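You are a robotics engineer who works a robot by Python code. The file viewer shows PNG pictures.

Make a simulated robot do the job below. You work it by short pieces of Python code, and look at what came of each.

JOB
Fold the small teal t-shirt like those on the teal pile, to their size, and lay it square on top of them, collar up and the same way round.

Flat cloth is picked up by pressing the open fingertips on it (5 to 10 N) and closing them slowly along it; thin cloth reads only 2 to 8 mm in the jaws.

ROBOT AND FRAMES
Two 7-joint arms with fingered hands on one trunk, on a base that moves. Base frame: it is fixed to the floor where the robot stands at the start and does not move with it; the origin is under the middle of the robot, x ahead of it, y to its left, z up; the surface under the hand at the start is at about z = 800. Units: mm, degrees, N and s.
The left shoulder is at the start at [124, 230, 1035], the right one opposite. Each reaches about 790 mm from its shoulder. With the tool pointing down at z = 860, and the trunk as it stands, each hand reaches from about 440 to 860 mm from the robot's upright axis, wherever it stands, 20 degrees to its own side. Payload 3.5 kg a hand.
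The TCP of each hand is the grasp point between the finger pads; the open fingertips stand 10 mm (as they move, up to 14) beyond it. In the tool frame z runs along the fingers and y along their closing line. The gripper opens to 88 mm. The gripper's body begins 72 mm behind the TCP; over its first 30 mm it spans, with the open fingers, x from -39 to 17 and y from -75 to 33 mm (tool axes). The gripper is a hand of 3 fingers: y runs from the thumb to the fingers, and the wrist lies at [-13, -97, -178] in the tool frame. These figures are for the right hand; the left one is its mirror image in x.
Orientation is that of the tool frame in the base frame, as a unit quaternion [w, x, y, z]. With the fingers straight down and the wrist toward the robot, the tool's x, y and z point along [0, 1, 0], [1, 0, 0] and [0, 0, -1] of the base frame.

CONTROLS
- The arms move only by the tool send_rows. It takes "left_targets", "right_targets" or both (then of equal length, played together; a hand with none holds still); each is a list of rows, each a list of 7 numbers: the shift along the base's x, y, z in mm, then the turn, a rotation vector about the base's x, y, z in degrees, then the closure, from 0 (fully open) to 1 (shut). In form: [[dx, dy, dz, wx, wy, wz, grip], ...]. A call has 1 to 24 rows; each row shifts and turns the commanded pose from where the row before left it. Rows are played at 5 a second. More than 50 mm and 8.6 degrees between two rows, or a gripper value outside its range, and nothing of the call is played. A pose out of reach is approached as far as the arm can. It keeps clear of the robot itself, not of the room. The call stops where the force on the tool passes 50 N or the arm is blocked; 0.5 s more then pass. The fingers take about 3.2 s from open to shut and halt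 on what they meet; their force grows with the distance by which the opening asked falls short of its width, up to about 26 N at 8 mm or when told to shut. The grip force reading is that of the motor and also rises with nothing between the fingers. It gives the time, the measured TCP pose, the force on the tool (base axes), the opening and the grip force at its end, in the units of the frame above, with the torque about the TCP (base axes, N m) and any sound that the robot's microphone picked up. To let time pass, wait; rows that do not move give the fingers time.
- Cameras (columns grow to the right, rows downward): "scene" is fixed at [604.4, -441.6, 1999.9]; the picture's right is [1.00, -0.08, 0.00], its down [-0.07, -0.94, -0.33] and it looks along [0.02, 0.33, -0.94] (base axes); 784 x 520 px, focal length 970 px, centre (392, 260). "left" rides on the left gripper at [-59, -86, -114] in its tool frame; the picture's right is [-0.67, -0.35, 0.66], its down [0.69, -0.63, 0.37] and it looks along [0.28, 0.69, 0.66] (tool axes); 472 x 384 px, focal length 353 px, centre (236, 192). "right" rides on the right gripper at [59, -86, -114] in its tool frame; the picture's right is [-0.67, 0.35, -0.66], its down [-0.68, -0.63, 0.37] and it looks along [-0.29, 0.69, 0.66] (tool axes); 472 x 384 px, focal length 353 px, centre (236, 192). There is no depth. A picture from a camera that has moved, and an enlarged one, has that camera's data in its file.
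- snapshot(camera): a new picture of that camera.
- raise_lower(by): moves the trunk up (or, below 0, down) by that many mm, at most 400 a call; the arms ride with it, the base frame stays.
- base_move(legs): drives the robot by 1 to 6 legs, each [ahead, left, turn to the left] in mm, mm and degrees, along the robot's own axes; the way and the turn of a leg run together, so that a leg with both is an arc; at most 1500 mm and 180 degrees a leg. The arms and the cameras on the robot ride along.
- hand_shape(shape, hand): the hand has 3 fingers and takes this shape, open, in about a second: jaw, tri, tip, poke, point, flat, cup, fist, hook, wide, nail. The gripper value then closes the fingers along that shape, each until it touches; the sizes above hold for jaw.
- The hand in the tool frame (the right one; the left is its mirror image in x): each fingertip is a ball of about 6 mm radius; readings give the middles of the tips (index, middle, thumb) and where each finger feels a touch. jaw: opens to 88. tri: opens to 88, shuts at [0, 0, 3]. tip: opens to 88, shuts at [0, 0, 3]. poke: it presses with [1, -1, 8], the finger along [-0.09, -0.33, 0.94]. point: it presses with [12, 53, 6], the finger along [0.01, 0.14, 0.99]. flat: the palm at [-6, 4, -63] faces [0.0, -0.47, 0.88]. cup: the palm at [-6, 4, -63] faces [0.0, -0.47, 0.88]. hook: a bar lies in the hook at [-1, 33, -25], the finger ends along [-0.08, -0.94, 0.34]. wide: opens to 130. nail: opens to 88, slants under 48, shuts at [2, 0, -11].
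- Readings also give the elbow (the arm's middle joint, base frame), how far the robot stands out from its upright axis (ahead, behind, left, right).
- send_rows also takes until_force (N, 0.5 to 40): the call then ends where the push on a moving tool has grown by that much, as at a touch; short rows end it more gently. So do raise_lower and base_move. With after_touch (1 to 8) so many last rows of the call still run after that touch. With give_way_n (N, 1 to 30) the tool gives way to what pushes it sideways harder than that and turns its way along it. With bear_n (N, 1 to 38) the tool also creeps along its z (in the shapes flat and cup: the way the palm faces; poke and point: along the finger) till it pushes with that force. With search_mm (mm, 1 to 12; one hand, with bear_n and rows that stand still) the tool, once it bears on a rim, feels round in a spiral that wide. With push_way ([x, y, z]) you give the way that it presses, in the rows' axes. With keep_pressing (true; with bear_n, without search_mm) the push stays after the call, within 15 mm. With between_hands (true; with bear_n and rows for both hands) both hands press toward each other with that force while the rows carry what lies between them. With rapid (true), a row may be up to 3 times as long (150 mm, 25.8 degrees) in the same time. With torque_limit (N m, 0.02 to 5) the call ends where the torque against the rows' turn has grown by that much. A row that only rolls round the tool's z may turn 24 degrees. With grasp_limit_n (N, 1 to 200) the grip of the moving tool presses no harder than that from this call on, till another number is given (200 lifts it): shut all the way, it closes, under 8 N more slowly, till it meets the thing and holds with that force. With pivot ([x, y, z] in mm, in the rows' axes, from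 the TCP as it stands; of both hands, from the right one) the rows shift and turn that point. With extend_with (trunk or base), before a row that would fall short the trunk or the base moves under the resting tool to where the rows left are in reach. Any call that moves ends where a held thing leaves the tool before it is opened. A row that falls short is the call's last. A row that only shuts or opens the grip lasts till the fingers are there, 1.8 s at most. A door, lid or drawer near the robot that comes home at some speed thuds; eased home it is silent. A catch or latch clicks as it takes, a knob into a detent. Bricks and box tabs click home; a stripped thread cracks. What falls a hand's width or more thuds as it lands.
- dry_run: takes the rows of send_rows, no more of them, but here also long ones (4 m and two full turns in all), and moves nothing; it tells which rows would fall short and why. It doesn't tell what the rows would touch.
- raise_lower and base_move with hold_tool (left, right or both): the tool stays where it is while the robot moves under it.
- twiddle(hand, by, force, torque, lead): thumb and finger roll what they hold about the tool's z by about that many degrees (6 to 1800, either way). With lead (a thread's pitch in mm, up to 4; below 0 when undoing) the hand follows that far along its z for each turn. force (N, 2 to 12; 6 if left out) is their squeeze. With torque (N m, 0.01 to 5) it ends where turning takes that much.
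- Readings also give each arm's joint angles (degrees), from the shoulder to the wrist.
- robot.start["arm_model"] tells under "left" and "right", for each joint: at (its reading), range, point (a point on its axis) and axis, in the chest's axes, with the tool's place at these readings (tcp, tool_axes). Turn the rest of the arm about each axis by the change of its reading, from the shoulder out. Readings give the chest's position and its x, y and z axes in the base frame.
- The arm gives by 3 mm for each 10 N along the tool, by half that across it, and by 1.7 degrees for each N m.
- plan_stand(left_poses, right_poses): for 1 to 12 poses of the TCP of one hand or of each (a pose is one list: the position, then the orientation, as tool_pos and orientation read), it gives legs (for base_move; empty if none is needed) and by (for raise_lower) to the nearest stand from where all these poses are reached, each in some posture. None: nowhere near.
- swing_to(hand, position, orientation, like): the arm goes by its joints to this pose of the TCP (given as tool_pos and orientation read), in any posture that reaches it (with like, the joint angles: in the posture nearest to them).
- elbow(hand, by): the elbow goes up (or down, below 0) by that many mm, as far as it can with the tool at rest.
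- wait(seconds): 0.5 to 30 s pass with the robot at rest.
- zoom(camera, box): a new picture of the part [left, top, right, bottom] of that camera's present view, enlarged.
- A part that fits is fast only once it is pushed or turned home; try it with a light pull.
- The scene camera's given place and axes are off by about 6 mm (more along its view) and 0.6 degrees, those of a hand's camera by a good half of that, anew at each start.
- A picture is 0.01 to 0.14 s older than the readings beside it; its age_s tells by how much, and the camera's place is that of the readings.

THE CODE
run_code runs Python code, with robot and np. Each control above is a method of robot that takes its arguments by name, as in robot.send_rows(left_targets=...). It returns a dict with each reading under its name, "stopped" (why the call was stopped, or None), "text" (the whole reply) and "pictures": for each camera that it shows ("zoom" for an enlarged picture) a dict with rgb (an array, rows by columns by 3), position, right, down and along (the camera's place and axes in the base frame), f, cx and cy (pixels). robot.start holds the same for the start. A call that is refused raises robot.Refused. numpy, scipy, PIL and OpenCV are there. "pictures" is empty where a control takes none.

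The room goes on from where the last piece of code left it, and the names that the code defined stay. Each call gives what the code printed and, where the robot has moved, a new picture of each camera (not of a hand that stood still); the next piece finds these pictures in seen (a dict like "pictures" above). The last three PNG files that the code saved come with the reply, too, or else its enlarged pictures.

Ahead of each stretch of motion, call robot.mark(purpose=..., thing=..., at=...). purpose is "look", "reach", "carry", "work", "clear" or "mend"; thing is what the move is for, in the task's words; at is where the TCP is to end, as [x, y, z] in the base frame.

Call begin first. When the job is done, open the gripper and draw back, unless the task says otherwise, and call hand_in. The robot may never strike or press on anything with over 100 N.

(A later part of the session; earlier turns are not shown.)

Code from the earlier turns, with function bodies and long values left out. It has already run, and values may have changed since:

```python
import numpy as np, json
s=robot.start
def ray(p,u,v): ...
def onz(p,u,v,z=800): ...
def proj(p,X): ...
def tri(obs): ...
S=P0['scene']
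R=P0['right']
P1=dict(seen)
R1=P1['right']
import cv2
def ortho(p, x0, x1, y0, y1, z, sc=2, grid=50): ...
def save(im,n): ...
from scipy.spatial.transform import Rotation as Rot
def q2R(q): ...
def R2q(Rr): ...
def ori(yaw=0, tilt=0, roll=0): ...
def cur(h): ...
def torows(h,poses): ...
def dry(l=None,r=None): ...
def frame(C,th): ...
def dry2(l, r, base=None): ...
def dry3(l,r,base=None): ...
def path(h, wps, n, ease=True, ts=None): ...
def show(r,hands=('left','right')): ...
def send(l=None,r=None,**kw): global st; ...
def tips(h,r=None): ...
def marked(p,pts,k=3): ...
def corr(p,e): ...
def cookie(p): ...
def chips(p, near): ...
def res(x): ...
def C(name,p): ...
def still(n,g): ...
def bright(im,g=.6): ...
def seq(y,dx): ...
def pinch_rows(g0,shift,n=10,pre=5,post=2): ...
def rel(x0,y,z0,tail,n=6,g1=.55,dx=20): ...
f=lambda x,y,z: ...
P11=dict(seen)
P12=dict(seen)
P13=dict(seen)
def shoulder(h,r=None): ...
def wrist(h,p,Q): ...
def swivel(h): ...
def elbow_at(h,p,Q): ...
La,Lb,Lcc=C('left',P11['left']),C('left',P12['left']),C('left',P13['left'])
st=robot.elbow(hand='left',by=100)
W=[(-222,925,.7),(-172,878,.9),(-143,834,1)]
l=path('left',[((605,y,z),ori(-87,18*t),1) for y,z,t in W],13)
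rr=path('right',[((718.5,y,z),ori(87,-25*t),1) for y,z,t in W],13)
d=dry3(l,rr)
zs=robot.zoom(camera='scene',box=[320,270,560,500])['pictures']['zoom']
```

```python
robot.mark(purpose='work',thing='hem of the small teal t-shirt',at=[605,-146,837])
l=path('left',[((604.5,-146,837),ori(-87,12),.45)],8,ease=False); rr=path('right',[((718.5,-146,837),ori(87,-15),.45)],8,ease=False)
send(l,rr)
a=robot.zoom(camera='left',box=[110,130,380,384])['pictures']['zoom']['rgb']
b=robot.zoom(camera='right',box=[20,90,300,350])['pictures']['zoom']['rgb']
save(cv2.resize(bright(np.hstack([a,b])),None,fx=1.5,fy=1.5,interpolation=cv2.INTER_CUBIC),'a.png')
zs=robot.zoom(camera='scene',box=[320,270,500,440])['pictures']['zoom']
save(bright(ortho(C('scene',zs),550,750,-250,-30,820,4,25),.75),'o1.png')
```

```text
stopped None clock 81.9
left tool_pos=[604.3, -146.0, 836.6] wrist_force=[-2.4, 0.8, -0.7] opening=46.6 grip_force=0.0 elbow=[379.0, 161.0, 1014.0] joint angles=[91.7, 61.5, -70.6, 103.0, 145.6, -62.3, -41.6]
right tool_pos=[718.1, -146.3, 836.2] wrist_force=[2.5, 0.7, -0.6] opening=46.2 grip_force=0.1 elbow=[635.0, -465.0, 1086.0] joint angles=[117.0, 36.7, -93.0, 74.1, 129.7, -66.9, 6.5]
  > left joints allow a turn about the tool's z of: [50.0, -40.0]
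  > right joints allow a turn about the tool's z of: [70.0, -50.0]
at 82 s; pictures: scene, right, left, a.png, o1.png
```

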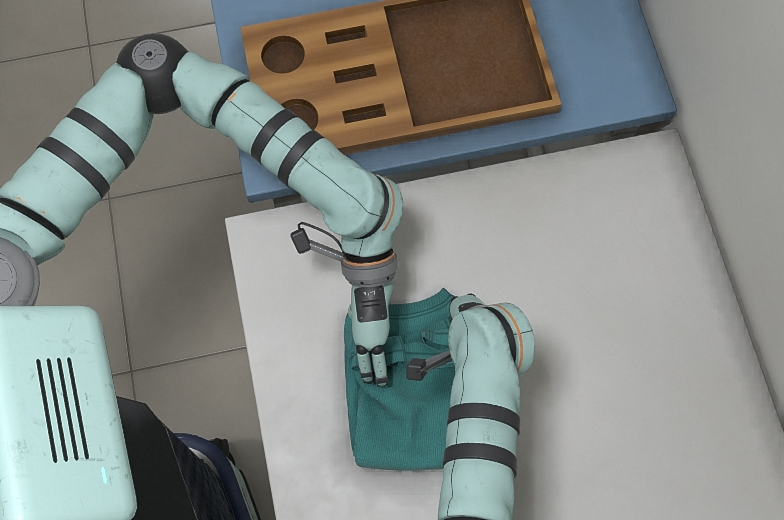

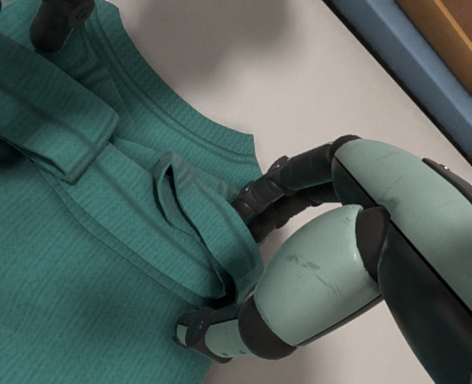

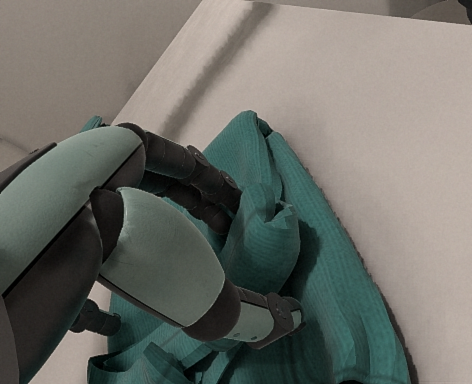

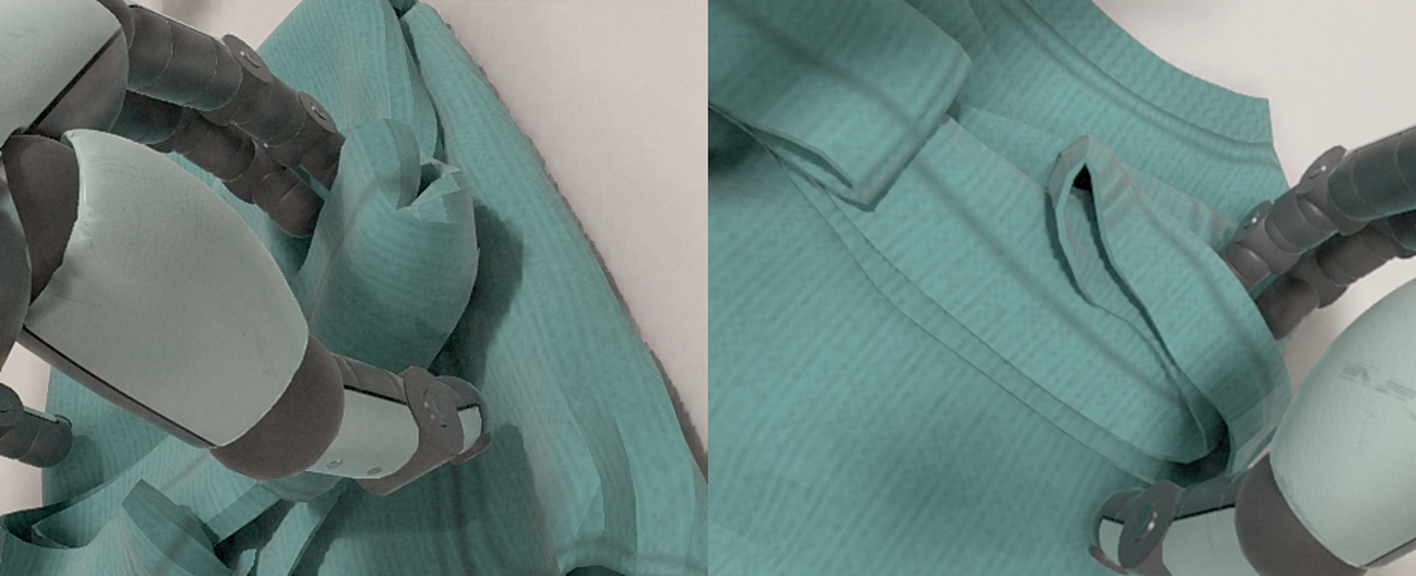

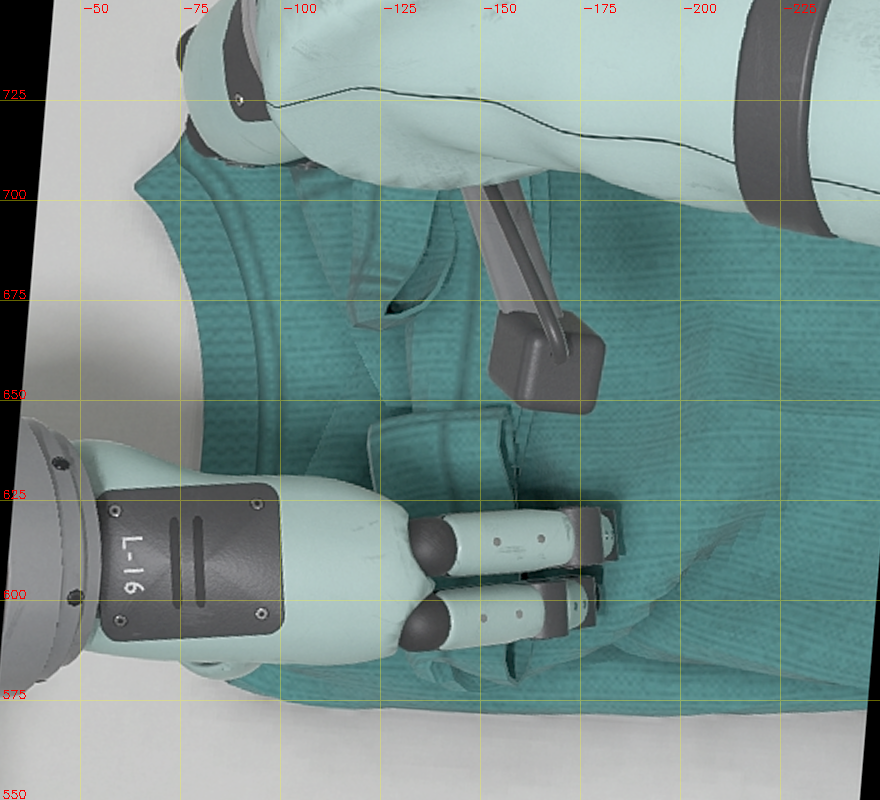

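```python
P14=dict(seen); Rc=C('right',P14['right']); Lc=C('left',P14['left']); zsc=C('scene',zs)
def sp(x,y,z=820): return proj(zsc,[x,y,z])
print('near flap corner',tri([(Rc,72,183),(zsc,*sp(648,-157))]))
print('near flap fold',tri([(Rc,118,118),(zsc,*sp(644,-123))]))
print('far flap corner',tri([(Rc,172,153),(zsc,*sp(669,-121))]))
for z in (810,815,820,825,830): print(z,[onz(Rc,u,v,z)[:2] for u,v in [(118,246),(130,245),(200,303),(225,298),(100,146)]], [onz(zsc,*sp(703,y),z)[:2] for y in (-167,-163)])
print(tips('left'),tips('right'))
save(bright(ortho(Rc,600,780,-220,-50,820,5,25),.7),'o1.png')
```

```text
near flap corner (array([ 648.7, -153.2,  807.9]), [array([-2.,  1.]), array([ 0.6, -2.2])])
near flap fold (array([ 644.3, -125.1,  829. ]), [array([-1.7, -0.6]), array([ 1.5, -0.9])])
far flap corner (array([ 668.6, -127.7,  844.2]), [array([-1.4, -1.9]), array([2.3, 0.2])])
810 [array([ 681.2, -162.1]), array([ 685.1, -158.6]), array([ 729.4, -160.2]), array([ 740. , -150.7]), array([ 646.6, -131.9])] [array([ 703.8, -164.7]), array([ 703.8, -160.6])]
815 [array([ 680.3, -163.2]), array([ 684.2, -159.8]), array([ 727.1, -161.3]), array([ 737.4, -152.1]), array([ 646.9, -133.8])] [array([ 703.4, -165.8]), array([ 703.4, -161.8])]
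820 [array([ 679.5, -164.2]), array([ 683.2, -160.9]), array([ 724.8, -162.4]), array([ 734.7, -153.4]), array([ 647.2, -135.8])] [array([ 703., -167.]), array([ 703., -163.])]
825 [array([ 678.7, -165.3]), array([ 682.3, -162.1]), array([ 722.5, -163.5]), array([ 732.1, -154.8]), array([ 647.4, -137.8])] [array([ 702.6, -168.1]), array([ 702.6, -164.1])]
830 [array([ 677.9, -166.3]), array([ 681.4, -163.2]), array([ 720.2, -164.6]), array([ 729.4, -156.2]), array([ 647.7, -139.8])] [array([ 702.2, -169.3]), array([ 702.2, -165.3])]
[array([ 600.6, -176.5,  839.9]), array([ 614.7, -175.2,  840.3]), array([ 602.8, -117.8,  827.1])] [array([ 714.5, -119.1,  824.6]), array([ 728. , -118.7,  825.2]), array([ 716.5, -177.1,  841.4])]
at 82 s; pictures: o1.png
```

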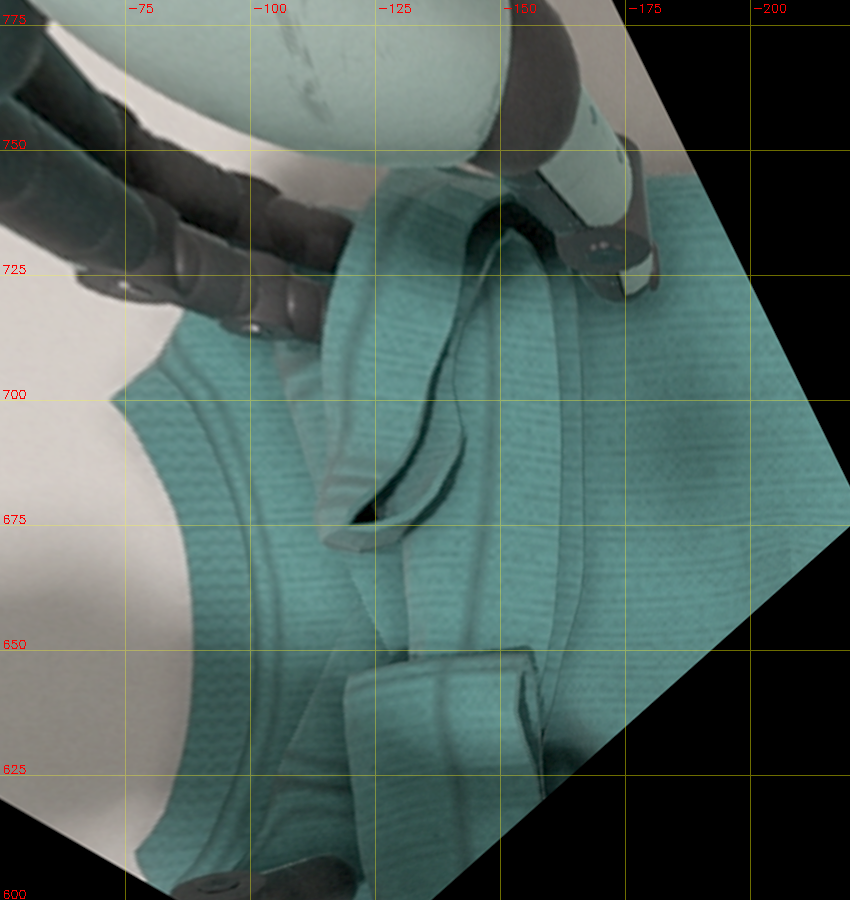

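```python
robot.mark(purpose='work',thing='hem of the small teal t-shirt',at=[602,-95,830])
QL=ori(-87,-10); QR=ori(87,10)
oL=QL.apply([2,29.5,3]); oR=QR.apply([0,-30,2])
fL=lambda x,y,z: np.array([x,y,z])-oL; fR=lambda x,y,z: np.array([x,y,z])-oR
ts=[0,4,6.5,9]
l=path('left',[(fL(603,-177,824.5),QL,.45),(fL(603,-150,824),QL,.45),(fL(603,-122,823),QL,.45)],14,ts=ts)
rr=path('right',[(fR(722,-178,824.5),QR,.45),(fR(722,-150,824),QR,.45),(fR(722,-122,823),QR,.45)],14,ts=ts)
d=dry3(l,rr); print(d)
if d.startswith('every'): send(l,rr)
def views(lb=[110,130,380,384],rb=[20,90,300,350],z=820,box=[320,270,540,490]):
    a=robot.zoom(camera='left',box=lb)['pictures']['zoom']['rgb']
    b=robot.zoom(camera='right',box=rb)['pictures']['zoom']['rgb']
    save(cv2.resize(bright(np.hstack([a,b])),None,fx=1.5,fy=1.5,interpolation=cv2.INTER_CUBIC),'a.png')
    zs=robot.zoom(camera='scene',box=box)['pictures']['zoom']
    save(bright(ortho(C('scene',zs),550,780,-310,-30,z,3,25),.75),'o1.png'); return zs
zs=views()
```

```text
every row is in reach
stopped None clock 85.3
left tool_pos=[599.4, -94.2, 831.3] wrist_force=[-1.1, 0.2, -0.9] opening=48.3 grip_force=0.0 elbow=[386.0, 152.0, 1065.0] joint angles=[104.7, 62.8, -81.9, 104.3, 136.9, -73.1, -27.1]
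right tool_pos=[724.3, -92.9, 830.5] wrist_force=[2.6, 0.9, -0.5] opening=46.6 grip_force=0.0 elbow=[646.0, -494.0, 1037.0] joint angles=[106.1, 39.9, -84.3, 79.2, 115.9, -39.5, -3.2]
  > left joints allow a turn about the tool's z of: [50.0, -170.0]
  > right joints allow a turn about the tool's z of: [10.0, -60.0]
at 86 s; pictures: scene, right, left, a.png, o1.png
```

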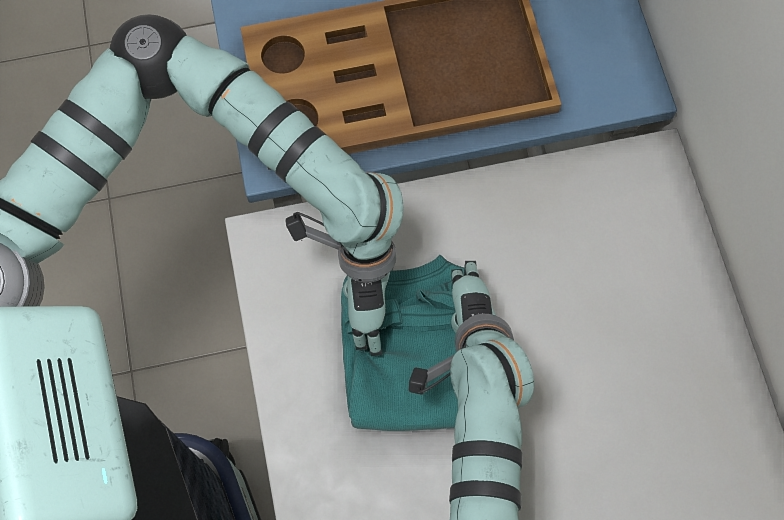

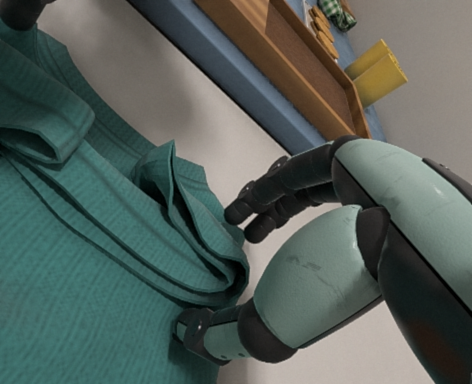

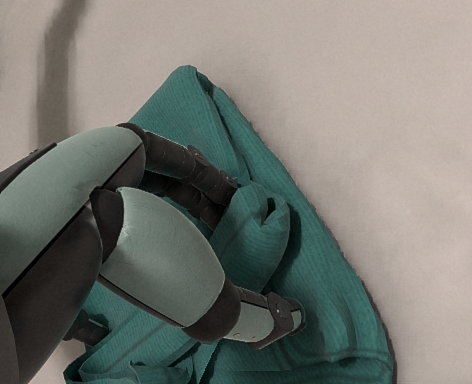

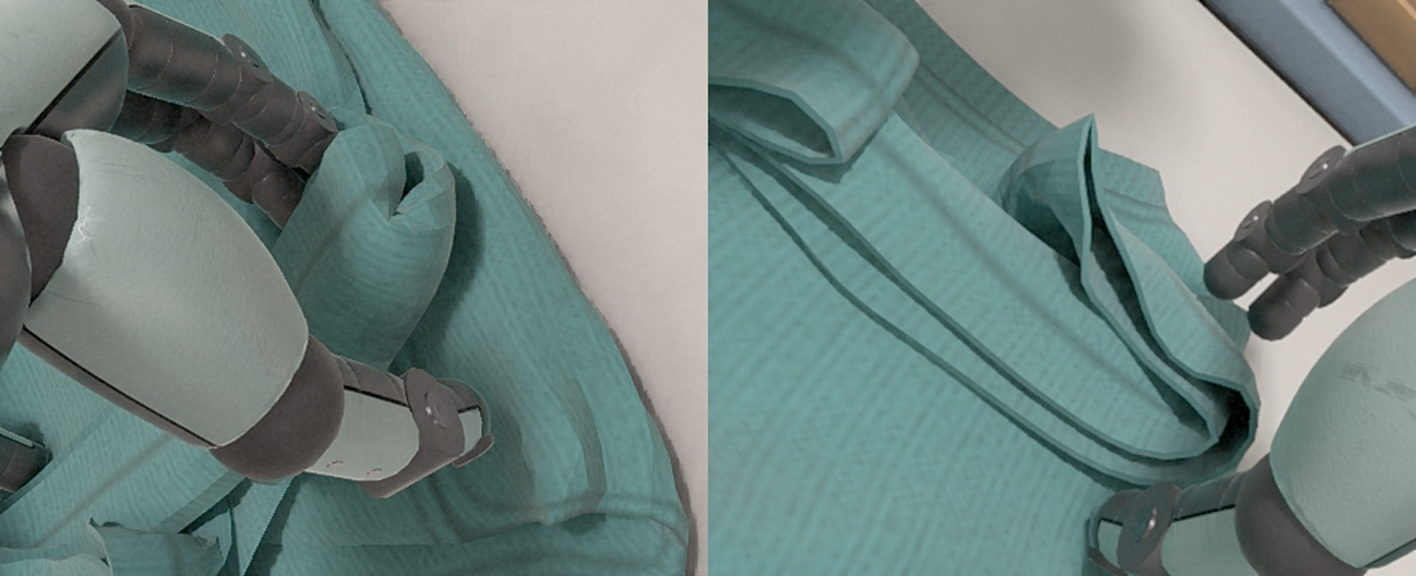

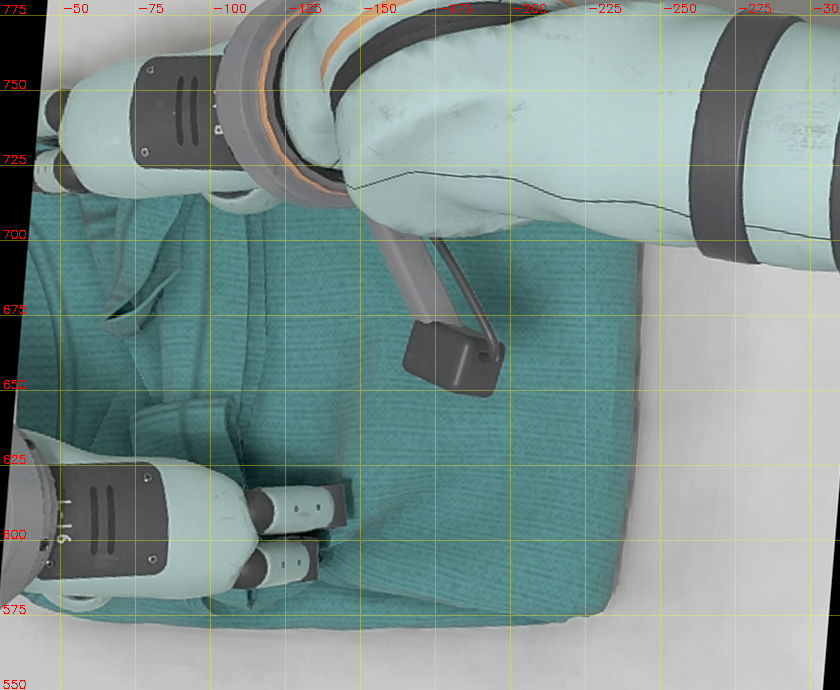

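```python
P15=dict(seen)
def up(im,box,k=3,g=.55): return cv2.resize(bright(im[box[1]:box[3],box[0]:box[2]],g),None,fx=k,fy=k,interpolation=cv2.INTER_CUBIC)
save(up(S['rgb'],(0,160,260,520),2.8),'a.png')
save(np.hstack([up(P1['scene']['rgb'],(40,340,280,520),2.8),up(P13['scene']['rgb'],(60,340,300,520),2.8)]),'b.png')
print(st['text'])
```

```text
clock: 85.3
left_tool_pos: [599.4, -94.2, 831.3]
left_orientation: [-0.086, 0.996, 0.027, -0.003]
left_wrist_force: [-1.1, 0.2, -0.9]
left_ft_torque: [-0.22, -0.23, 0.06]
left_opening: 48.3
left_grip_force: 0.0
left_shape: jaw
left_fingertips: [[-5.4, 30.2, 3.3], [8.7, 29.8, 2.8], [-0.2, -30.7, 2.5]]
left_joint angles: [104.7, 62.8, -81.9, 104.3, 136.9, -73.1, -27.1]
left_elbow: [386.0, 152.0, 1065.0]
right_tool_pos: [724.3, -92.9, 830.5]
right_orientation: [-0.001, 0.027, 0.996, 0.087]
right_wrist_force: [2.6, 0.9, -0.5]
right_ft_torque: [-0.18, 0.41, 0.32]
right_opening: 46.6
right_grip_force: 0.0
right_shape: jaw
right_fingertips: [[4.9, 30.4, 3.5], [-8.6, 29.9, 3.2], [0.1, -31.1, 3.0]]
right_joint angles: [106.1, 39.9, -84.3, 79.2, 115.9, -39.5, -3.2]
right_elbow: [646.0, -494.0, 1037.0]
left joints allow a turn about the tool's z of: [50.0, -170.0]
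right joints allow a turn about the tool's z of: [10.0, -60.0]
trunk travel left (down, up): [-107.0, 347.0]
robot x, y, heading: [152.1, -343.3, 17.8]
stands out: [660.0, 260.0, 470.0, 360.0]
chest position: [217.8, -323.5, 1016.8]
chest axes: [[0.9021, 0.2927, -0.3171], [-0.3088, 0.9511, -0.0006], [0.3014, 0.0984, 0.9484]]
at 86 s; pictures: a.png, b.png
```

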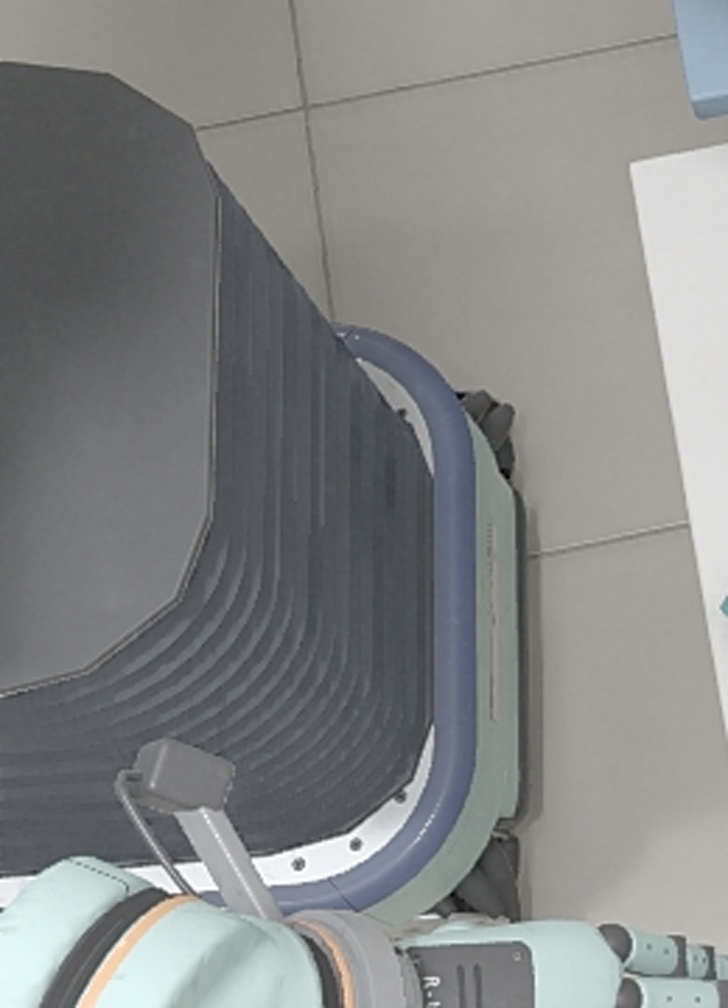

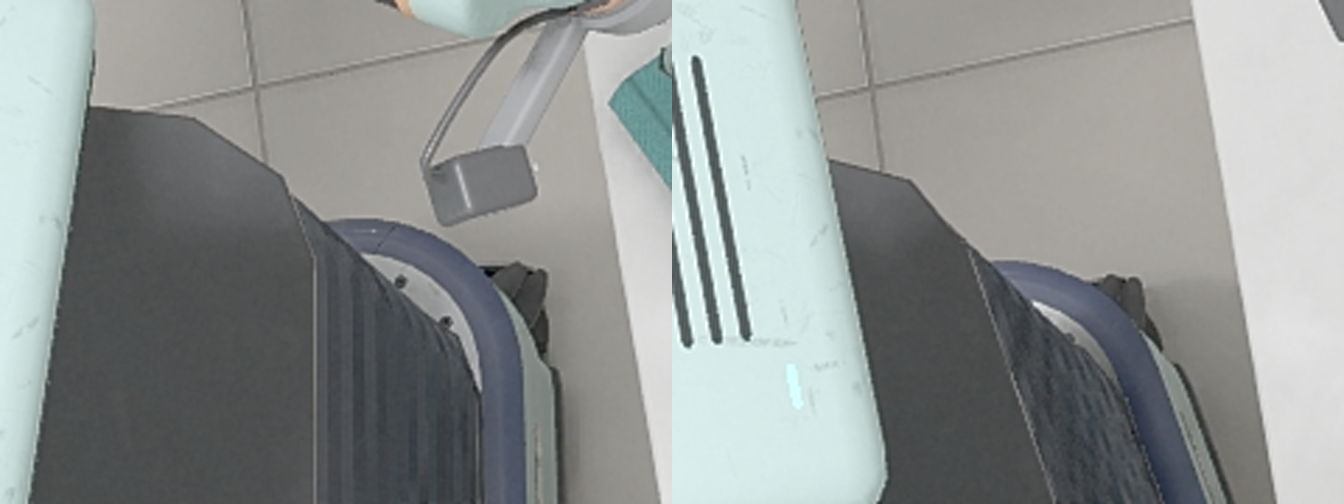

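```python
def inrobot(p,b):
    q=dict(p); Rb=Rot.from_euler('z',-b[2],degrees=True)
    q['position']=Rb.apply(p['position']-[b[0],b[1],0])
    for k in('right','down','along'): q[k]=Rb.apply(p[k])
    return q
A=inrobot(C('scene',S),(-2.1,3.9,-.2)); B=inrobot(C('scene',P1['scene']),(100.9,-284.4,-.2))
pa=lambda u,v:(u/2.8,160+v/2.8); pb=lambda u,v:(40+u/2.8,340+v/2.8)
for n,a,b in [('top c1',(110,73),(193,118)),('top c2',(194,127),(282,178)),('top c3',(220,190),(314,258)),('wheel',(513,405),(546,272)),('bumper',(522,495),(560,372)),('screw',(404,413),(447,322))]:
    print(n,tri([(A,*pa(*a)),(B,*pb(*b))]))
print(onz(A,*pa(340,325),330),onz(A,*pa(470,392),130),onz(A,*pa(212,520),830),onz(A,*pa(181,600),830),onz(A,*pa(88,668),830))
```

```text
top c1 (array([160.2, 151. , 748.3]), [array([-0.4,  0.1]), array([ 0.5, -0.2])])
top c2 (array([200.7, 120.9, 742.2]), [array([-0.7,  0.2]), array([ 0.8, -0.3])])
top c3 (array([219.2,  79.7, 756.8]), [array([-0.8,  0.2]), array([ 0.9, -0.4])])
wheel (array([217.2, 192. ,  29. ]), [array([-0.3,  0.1]), array([ 0.4, -0.2])])
bumper (array([226.1, 118.4,  38.8]), [array([ 0., -0.]), array([ 0. , -0.1])])
screw (array([179.9, 132. , 215.8]), [array([-0.4,  0.1]), array([ 0.5, -0.2])])
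[166.6 158.5 330. ] [207.3 172.  130. ] [ 244.4 -107.7  830. ] [ 232.  -142.9  830. ] [ 192.8 -169.9  830. ]
at 86 s; pictures: none, as the robot has not moved
```

```python
def tiltx(t): return Rot.from_euler('y',-t,degrees=True)
saved_st=st
for base in [(232,-450,-12),(232,-450,-6),(232,-450,-18)]:
  for yl,yr,t in [(-25,10,35),(-25,10,55),(-35,0,50)]:
    us=[(700,1120,10,200),(1000,1095,t,0),(1030,1090,t,0),(1055,1085,t,0),(960,980,t,0),(870,880,30,0)]
    l=[((x,-615+dy,z),tiltx(tt)*ori(yl),1) for x,z,tt,dy in us]; rr=[((x,-735+dy,z),tiltx(tt)*ori(yr),1) for x,z,tt,dy in us]
    print(base,yl,yr,t,dry3(l,rr,base))
q=robot.plan_stand(left_poses=[[1055,-615,1085]+R2q(tiltx(45)*ori(-25)),[870,-615,880]+R2q(tiltx(30)*ori(-25))],right_poses=[[1055,-735,1085]+R2q(tiltx(45)*ori(10)),[870,-735,880]+R2q(tiltx(30)*ori(10))])
print(q['text'])
save(np.hstack([up(R['rgb'],(0,230,300,384),2.6),up(R1['rgb'],(0,300,160,384),2.6*154/84)[:400]]) if False else up(R['rgb'],(0,230,300,384),3.5),'a.png'); save(up(R1['rgb'],(0,300,160,384),5),'b.png')
```

```text
(232, -450, -12) -25 10 35 left 4 [row 4: the arm is stretched; short by 7.0 mm and 0.0]
(232, -450, -12) -25 10 55 every row is in reach
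(232, -450, -12) -35 0 50 every row is in reach
(232, -450, -6) -25 10 35 left 3, 4 [row 3: the arm is stretched; short by 20.0 mm and 0.0]
(232, -450, -6) -25 10 55 every row is in reach
(232, -450, -6) -35 0 50 left 4 [row 4: the arm is stretched; short by 8.0 mm and 0.0]
(232, -450, -18) -25 10 35 right 4 [row 4: the arm is stretched; short by 27.0 mm and 0.0]
(232, -450, -18) -25 10 55 every row is in reach
(232, -450, -18) -35 0 50 every row is in reach
legs: [[150.0, -150.0, 0.0], [0.0, 0.0, -30.0]]
by: 0.0
at 91 s; pictures: scene, a.png, b.png
```

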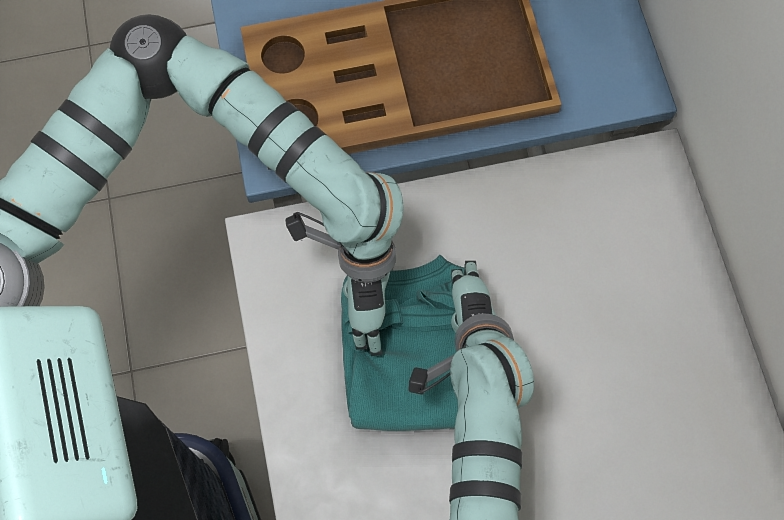

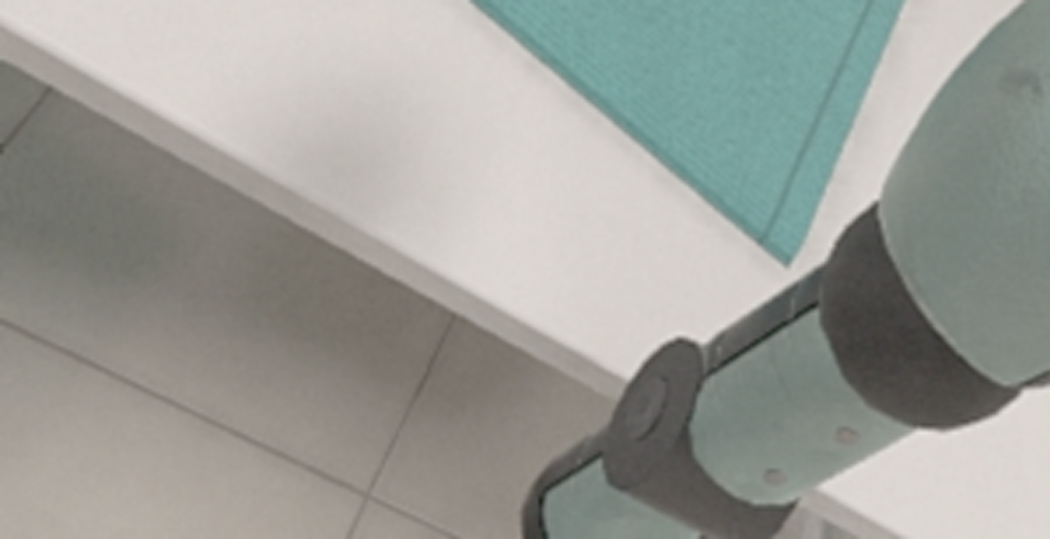

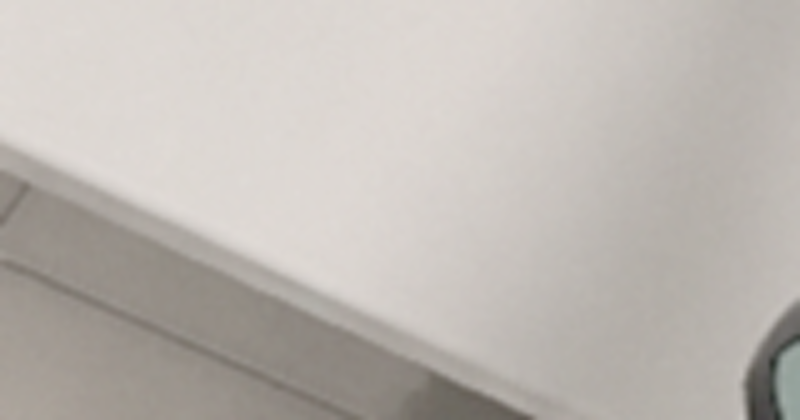

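```python
robot.mark(purpose='mend',thing='turned-back hem of the teal t-shirt',at=[600,-93,822])
send(path('left',[((600,-93,824),ori(-87,0),.45)],3),None)
st=robot.send_rows(left_targets=still(4,.45),bear_n=5,keep_pressing=True); show(st,['left'])
QR=ori(87,20); oR=QR.apply([0,-30,2])
robot.mark(purpose='mend',thing='turned-back hem of the teal t-shirt',at=[722,-62,835])
rr=path('right',[(fR(721,-115,823),QR,.45),(fR(720,-88,823),QR,.45)],9,ts=[0,1,3])
d=dry3(None,rr); print(d)
if d.startswith('every'): send(None,rr)
def views(lb=[110,130,380,384],rb=[20,90,300,350],z=820,box=[320,230,540,450],ext=(550,780,-270,10)):
    a=robot.zoom(camera='left',box=lb)['pictures']['zoom']['rgb']
    b=robot.zoom(camera='right',box=rb)['pictures']['zoom']['rgb']
    save(cv2.resize(bright(np.hstack([a,b])),None,fx=1.5,fy=1.5,interpolation=cv2.INTER_CUBIC),'a.png')
    zs=robot.zoom(camera='scene',box=box)['pictures']['zoom']
    save(bright(ortho(C('scene',zs),*ext,z,3,25),.75),'o1.png'); return zs
zs=views()
```

```text
stopped None clock 91.8
left tool_pos=[600.2, -92.5, 824.3] wrist_force=[-2.0, -0.1, 0.7] opening=48.3 grip_force=0.1 elbow=[370.0, 167.0, 1041.0] joint angles=[97.3, 65.3, -76.9, 103.1, 141.7, -69.2, -37.1]
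right tool_pos=[724.2, -93.1, 830.7] wrist_force=[2.9, 0.7, -0.5] opening=47.6 grip_force=0.1 elbow=[646.0, -494.0, 1037.0] joint angles=[106.1, 39.9, -84.3, 79.3, 115.8, -39.4, -3.2]
  > left joints allow a turn about the tool's z of: [50.0, -190.0]
stopped None clock 93.1
left tool_pos=[599.9, -92.5, 820.7] wrist_force=[-2.0, 0.5, 2.1] opening=49.0 grip_force=0.1 elbow=[370.0, 167.0, 1039.0] joint angles=[96.8, 65.2, -76.9, 102.9, 141.5, -68.9, -37.5]
  > left joints allow a turn about the tool's z of: [50.0, -190.0]
every row is in reach
stopped None clock 95.4
left tool_pos=[600.0, -93.0, 819.3] wrist_force=[-2.3, 0.8, 4.4] opening=48.6 grip_force=0.0 elbow=[370.0, 167.0, 1037.0] joint angles=[96.6, 65.1, -76.7, 103.0, 141.3, -68.7, -37.6]
right tool_pos=[721.3, -60.0, 835.6] wrist_force=[3.3, -0.6, -1.7] opening=49.0 grip_force=0.0 elbow=[646.0, -488.0, 1017.0] joint angles=[102.7, 37.7, -81.7, 78.5, 111.7, -28.4, -8.2]
  > right joints allow a turn about the tool's z of: [0.0, -60.0]
at 96 s; pictures: scene, right, left, a.png, o1.png
```

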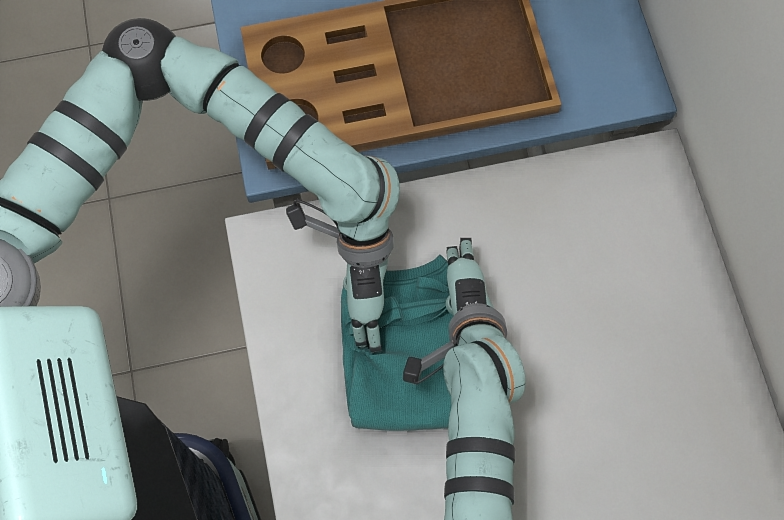

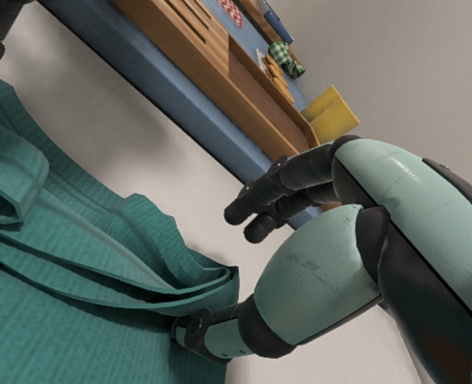

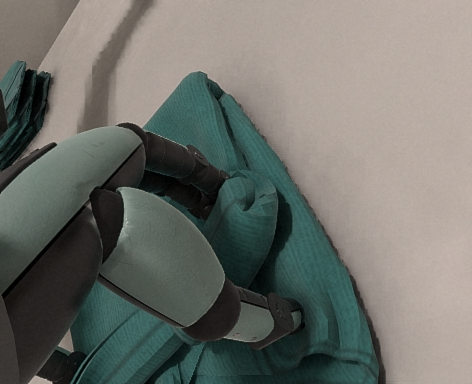

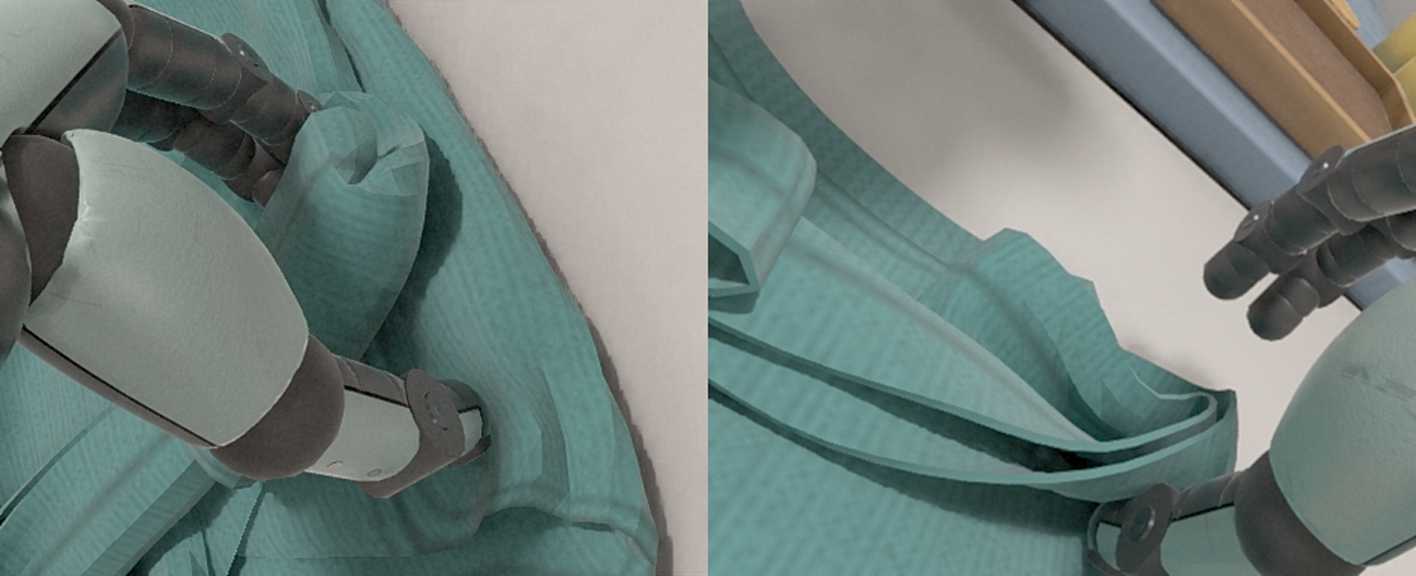

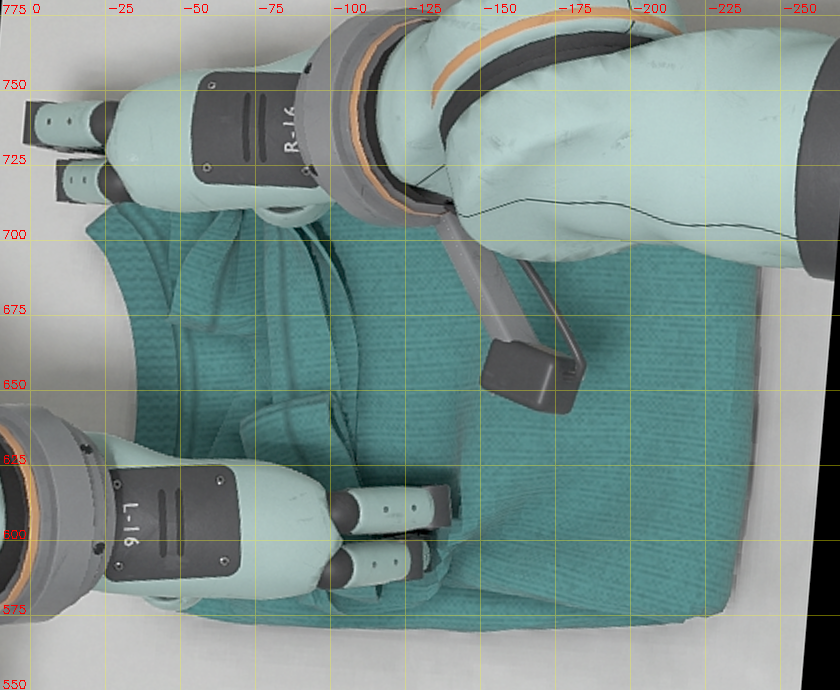

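```python
robot.mark(purpose='mend',thing='turned-back hem of the teal t-shirt',at=[720,-20,832])
QR=ori(85,10); oR=QR.apply([0,-30,2])
rr=path('right',[(fR(719,-68,822.5),ori(86,15),.45),(fR(718,-46,821),QR,.45)],8,ts=[0,1,2])
d=dry3(None,rr); print(d)
if d.startswith('every'): send(None,rr)
zs=views()
```

```text
every row is in reach
stopped None clock 97.7
left tool_pos=[600.3, -92.5, 819.5] wrist_force=[-3.3, 0.4, 4.2] opening=48.6 grip_force=0.0 elbow=[370.0, 167.0, 1037.0] joint angles=[96.6, 65.1, -76.7, 102.8, 141.4, -68.8, -37.6]
right tool_pos=[720.3, -16.8, 827.4] wrist_force=[2.2, -1.3, 2.6] opening=47.6 grip_force=0.0 elbow=[627.0, -415.0, 1028.0] joint angles=[108.7, 24.6, -84.1, 61.4, 116.9, -41.2, -2.6]
  > right joints allow a turn about the tool's z of: [10.0, -30.0]
at 98 s; pictures: scene, right, a.png, o1.png
```

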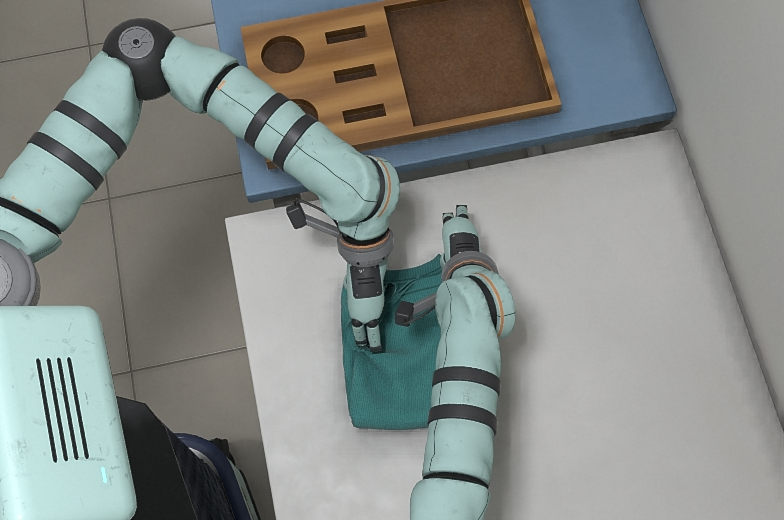

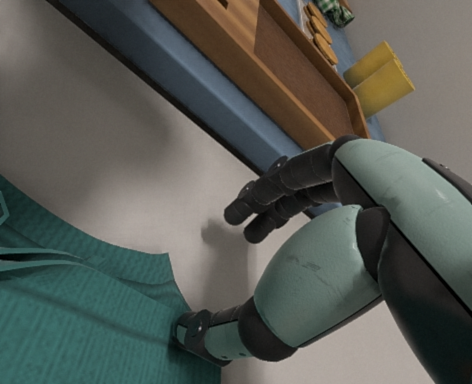

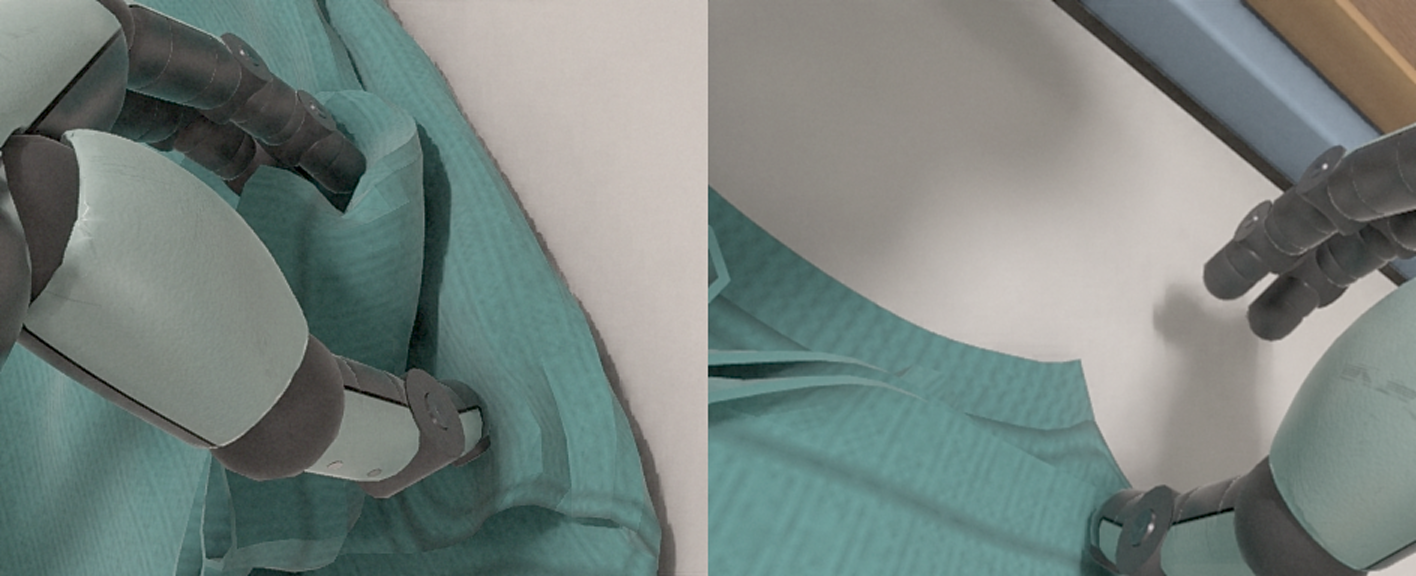

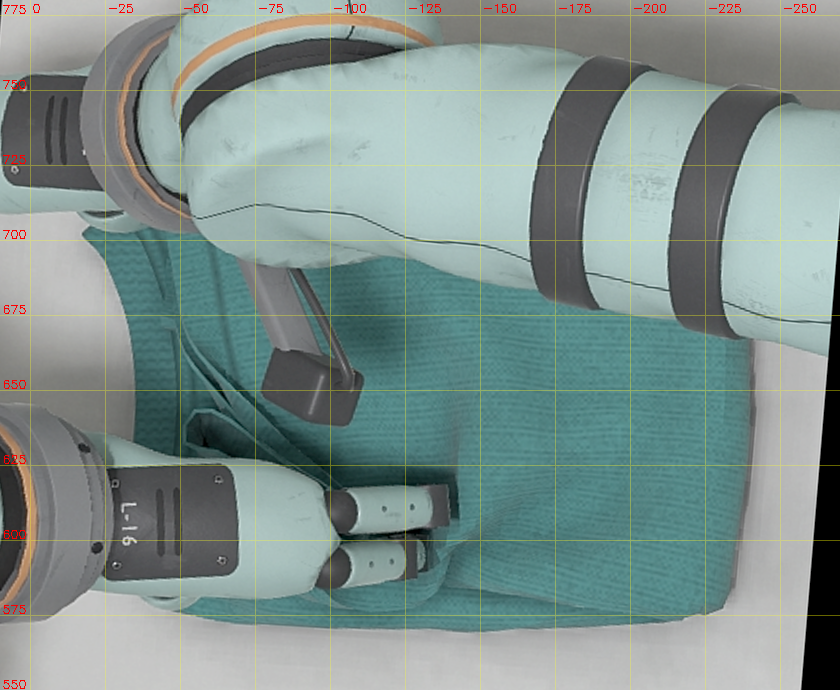

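```python
robot.mark(purpose='mend',thing='turned-back hem of the teal t-shirt',at=[716,-84,822])
rr=path('right',[((719,-28,842),ori(85,6),.45),((716,-74,842),ori(85,0),.45),((716,-84,826),ori(85,0),.45)],8)
d=dry3(None,rr); print(d)
send(None,rr)
st=robot.send_rows(right_targets=still(4,.45),bear_n=5,keep_pressing=True); show(st,['right'])
robot.mark(purpose='mend',thing='turned-back hem of the teal t-shirt',at=[598,-60,834])
QL=ori(-87,-18); oL=QL.apply([2,29.5,3])
l=path('left',[(fL(601,-128,825),QL,.45),(fL(601,-112,823.5),QL,.45),(fL(600,-86,823.5),QL,.45)],11,ts=[0,2,3,5])
d=dry3(l,None); print(d)
if d.startswith('every'): send(l,None)
zs=views()
```

```text
every row is in reach
stopped None clock 100.1
left tool_pos=[600.3, -92.7, 819.3] wrist_force=[-3.0, 1.2, 4.6] opening=49.3 grip_force=0.1 elbow=[370.0, 167.0, 1037.0] joint angles=[96.5, 65.1, -76.7, 102.8, 141.4, -68.9, -37.7]
right tool_pos=[716.6, -84.6, 826.5] wrist_force=[3.6, 1.1, 1.6] opening=47.6 grip_force=0.1 elbow=[638.0, -457.0, 1059.0] joint angles=[112.5, 34.1, -89.6, 73.8, 118.4, -48.1, 4.8]
  > right joints allow a turn about the tool's z of: [60.0, -50.0]
stopped None clock 101.4
right tool_pos=[715.9, -84.2, 823.9] wrist_force=[2.5, 0.5, 1.6] opening=47.6 grip_force=0.1 elbow=[638.0, -456.0, 1057.0] joint angles=[112.2, 33.9, -89.7, 73.8, 118.2, -47.9, 4.8]
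  > right joints allow a turn about the tool's z of: [60.0, -50.0]
every row is in reach
stopped None clock 104.1
left tool_pos=[596.9, -58.3, 834.3] wrist_force=[-0.2, 0.8, 0.4] opening=48.6 grip_force=0.0 elbow=[380.0, 154.0, 1076.0] joint angles=[107.3, 64.3, -83.9, 104.2, 135.3, -80.2, -23.6]
right tool_pos=[715.9, -84.0, 819.0] wrist_force=[1.8, -1.7, 4.8] opening=34.0 grip_force=0.6 elbow=[638.0, -456.0, 1055.0] joint angles=[111.8, 33.6, -89.8, 73.7, 117.6, -47.6, 4.8]
  > left joints allow a turn about the tool's z of: [50.0, -170.0]
at 104 s; pictures: scene, right, left, a.png, o1.png
```

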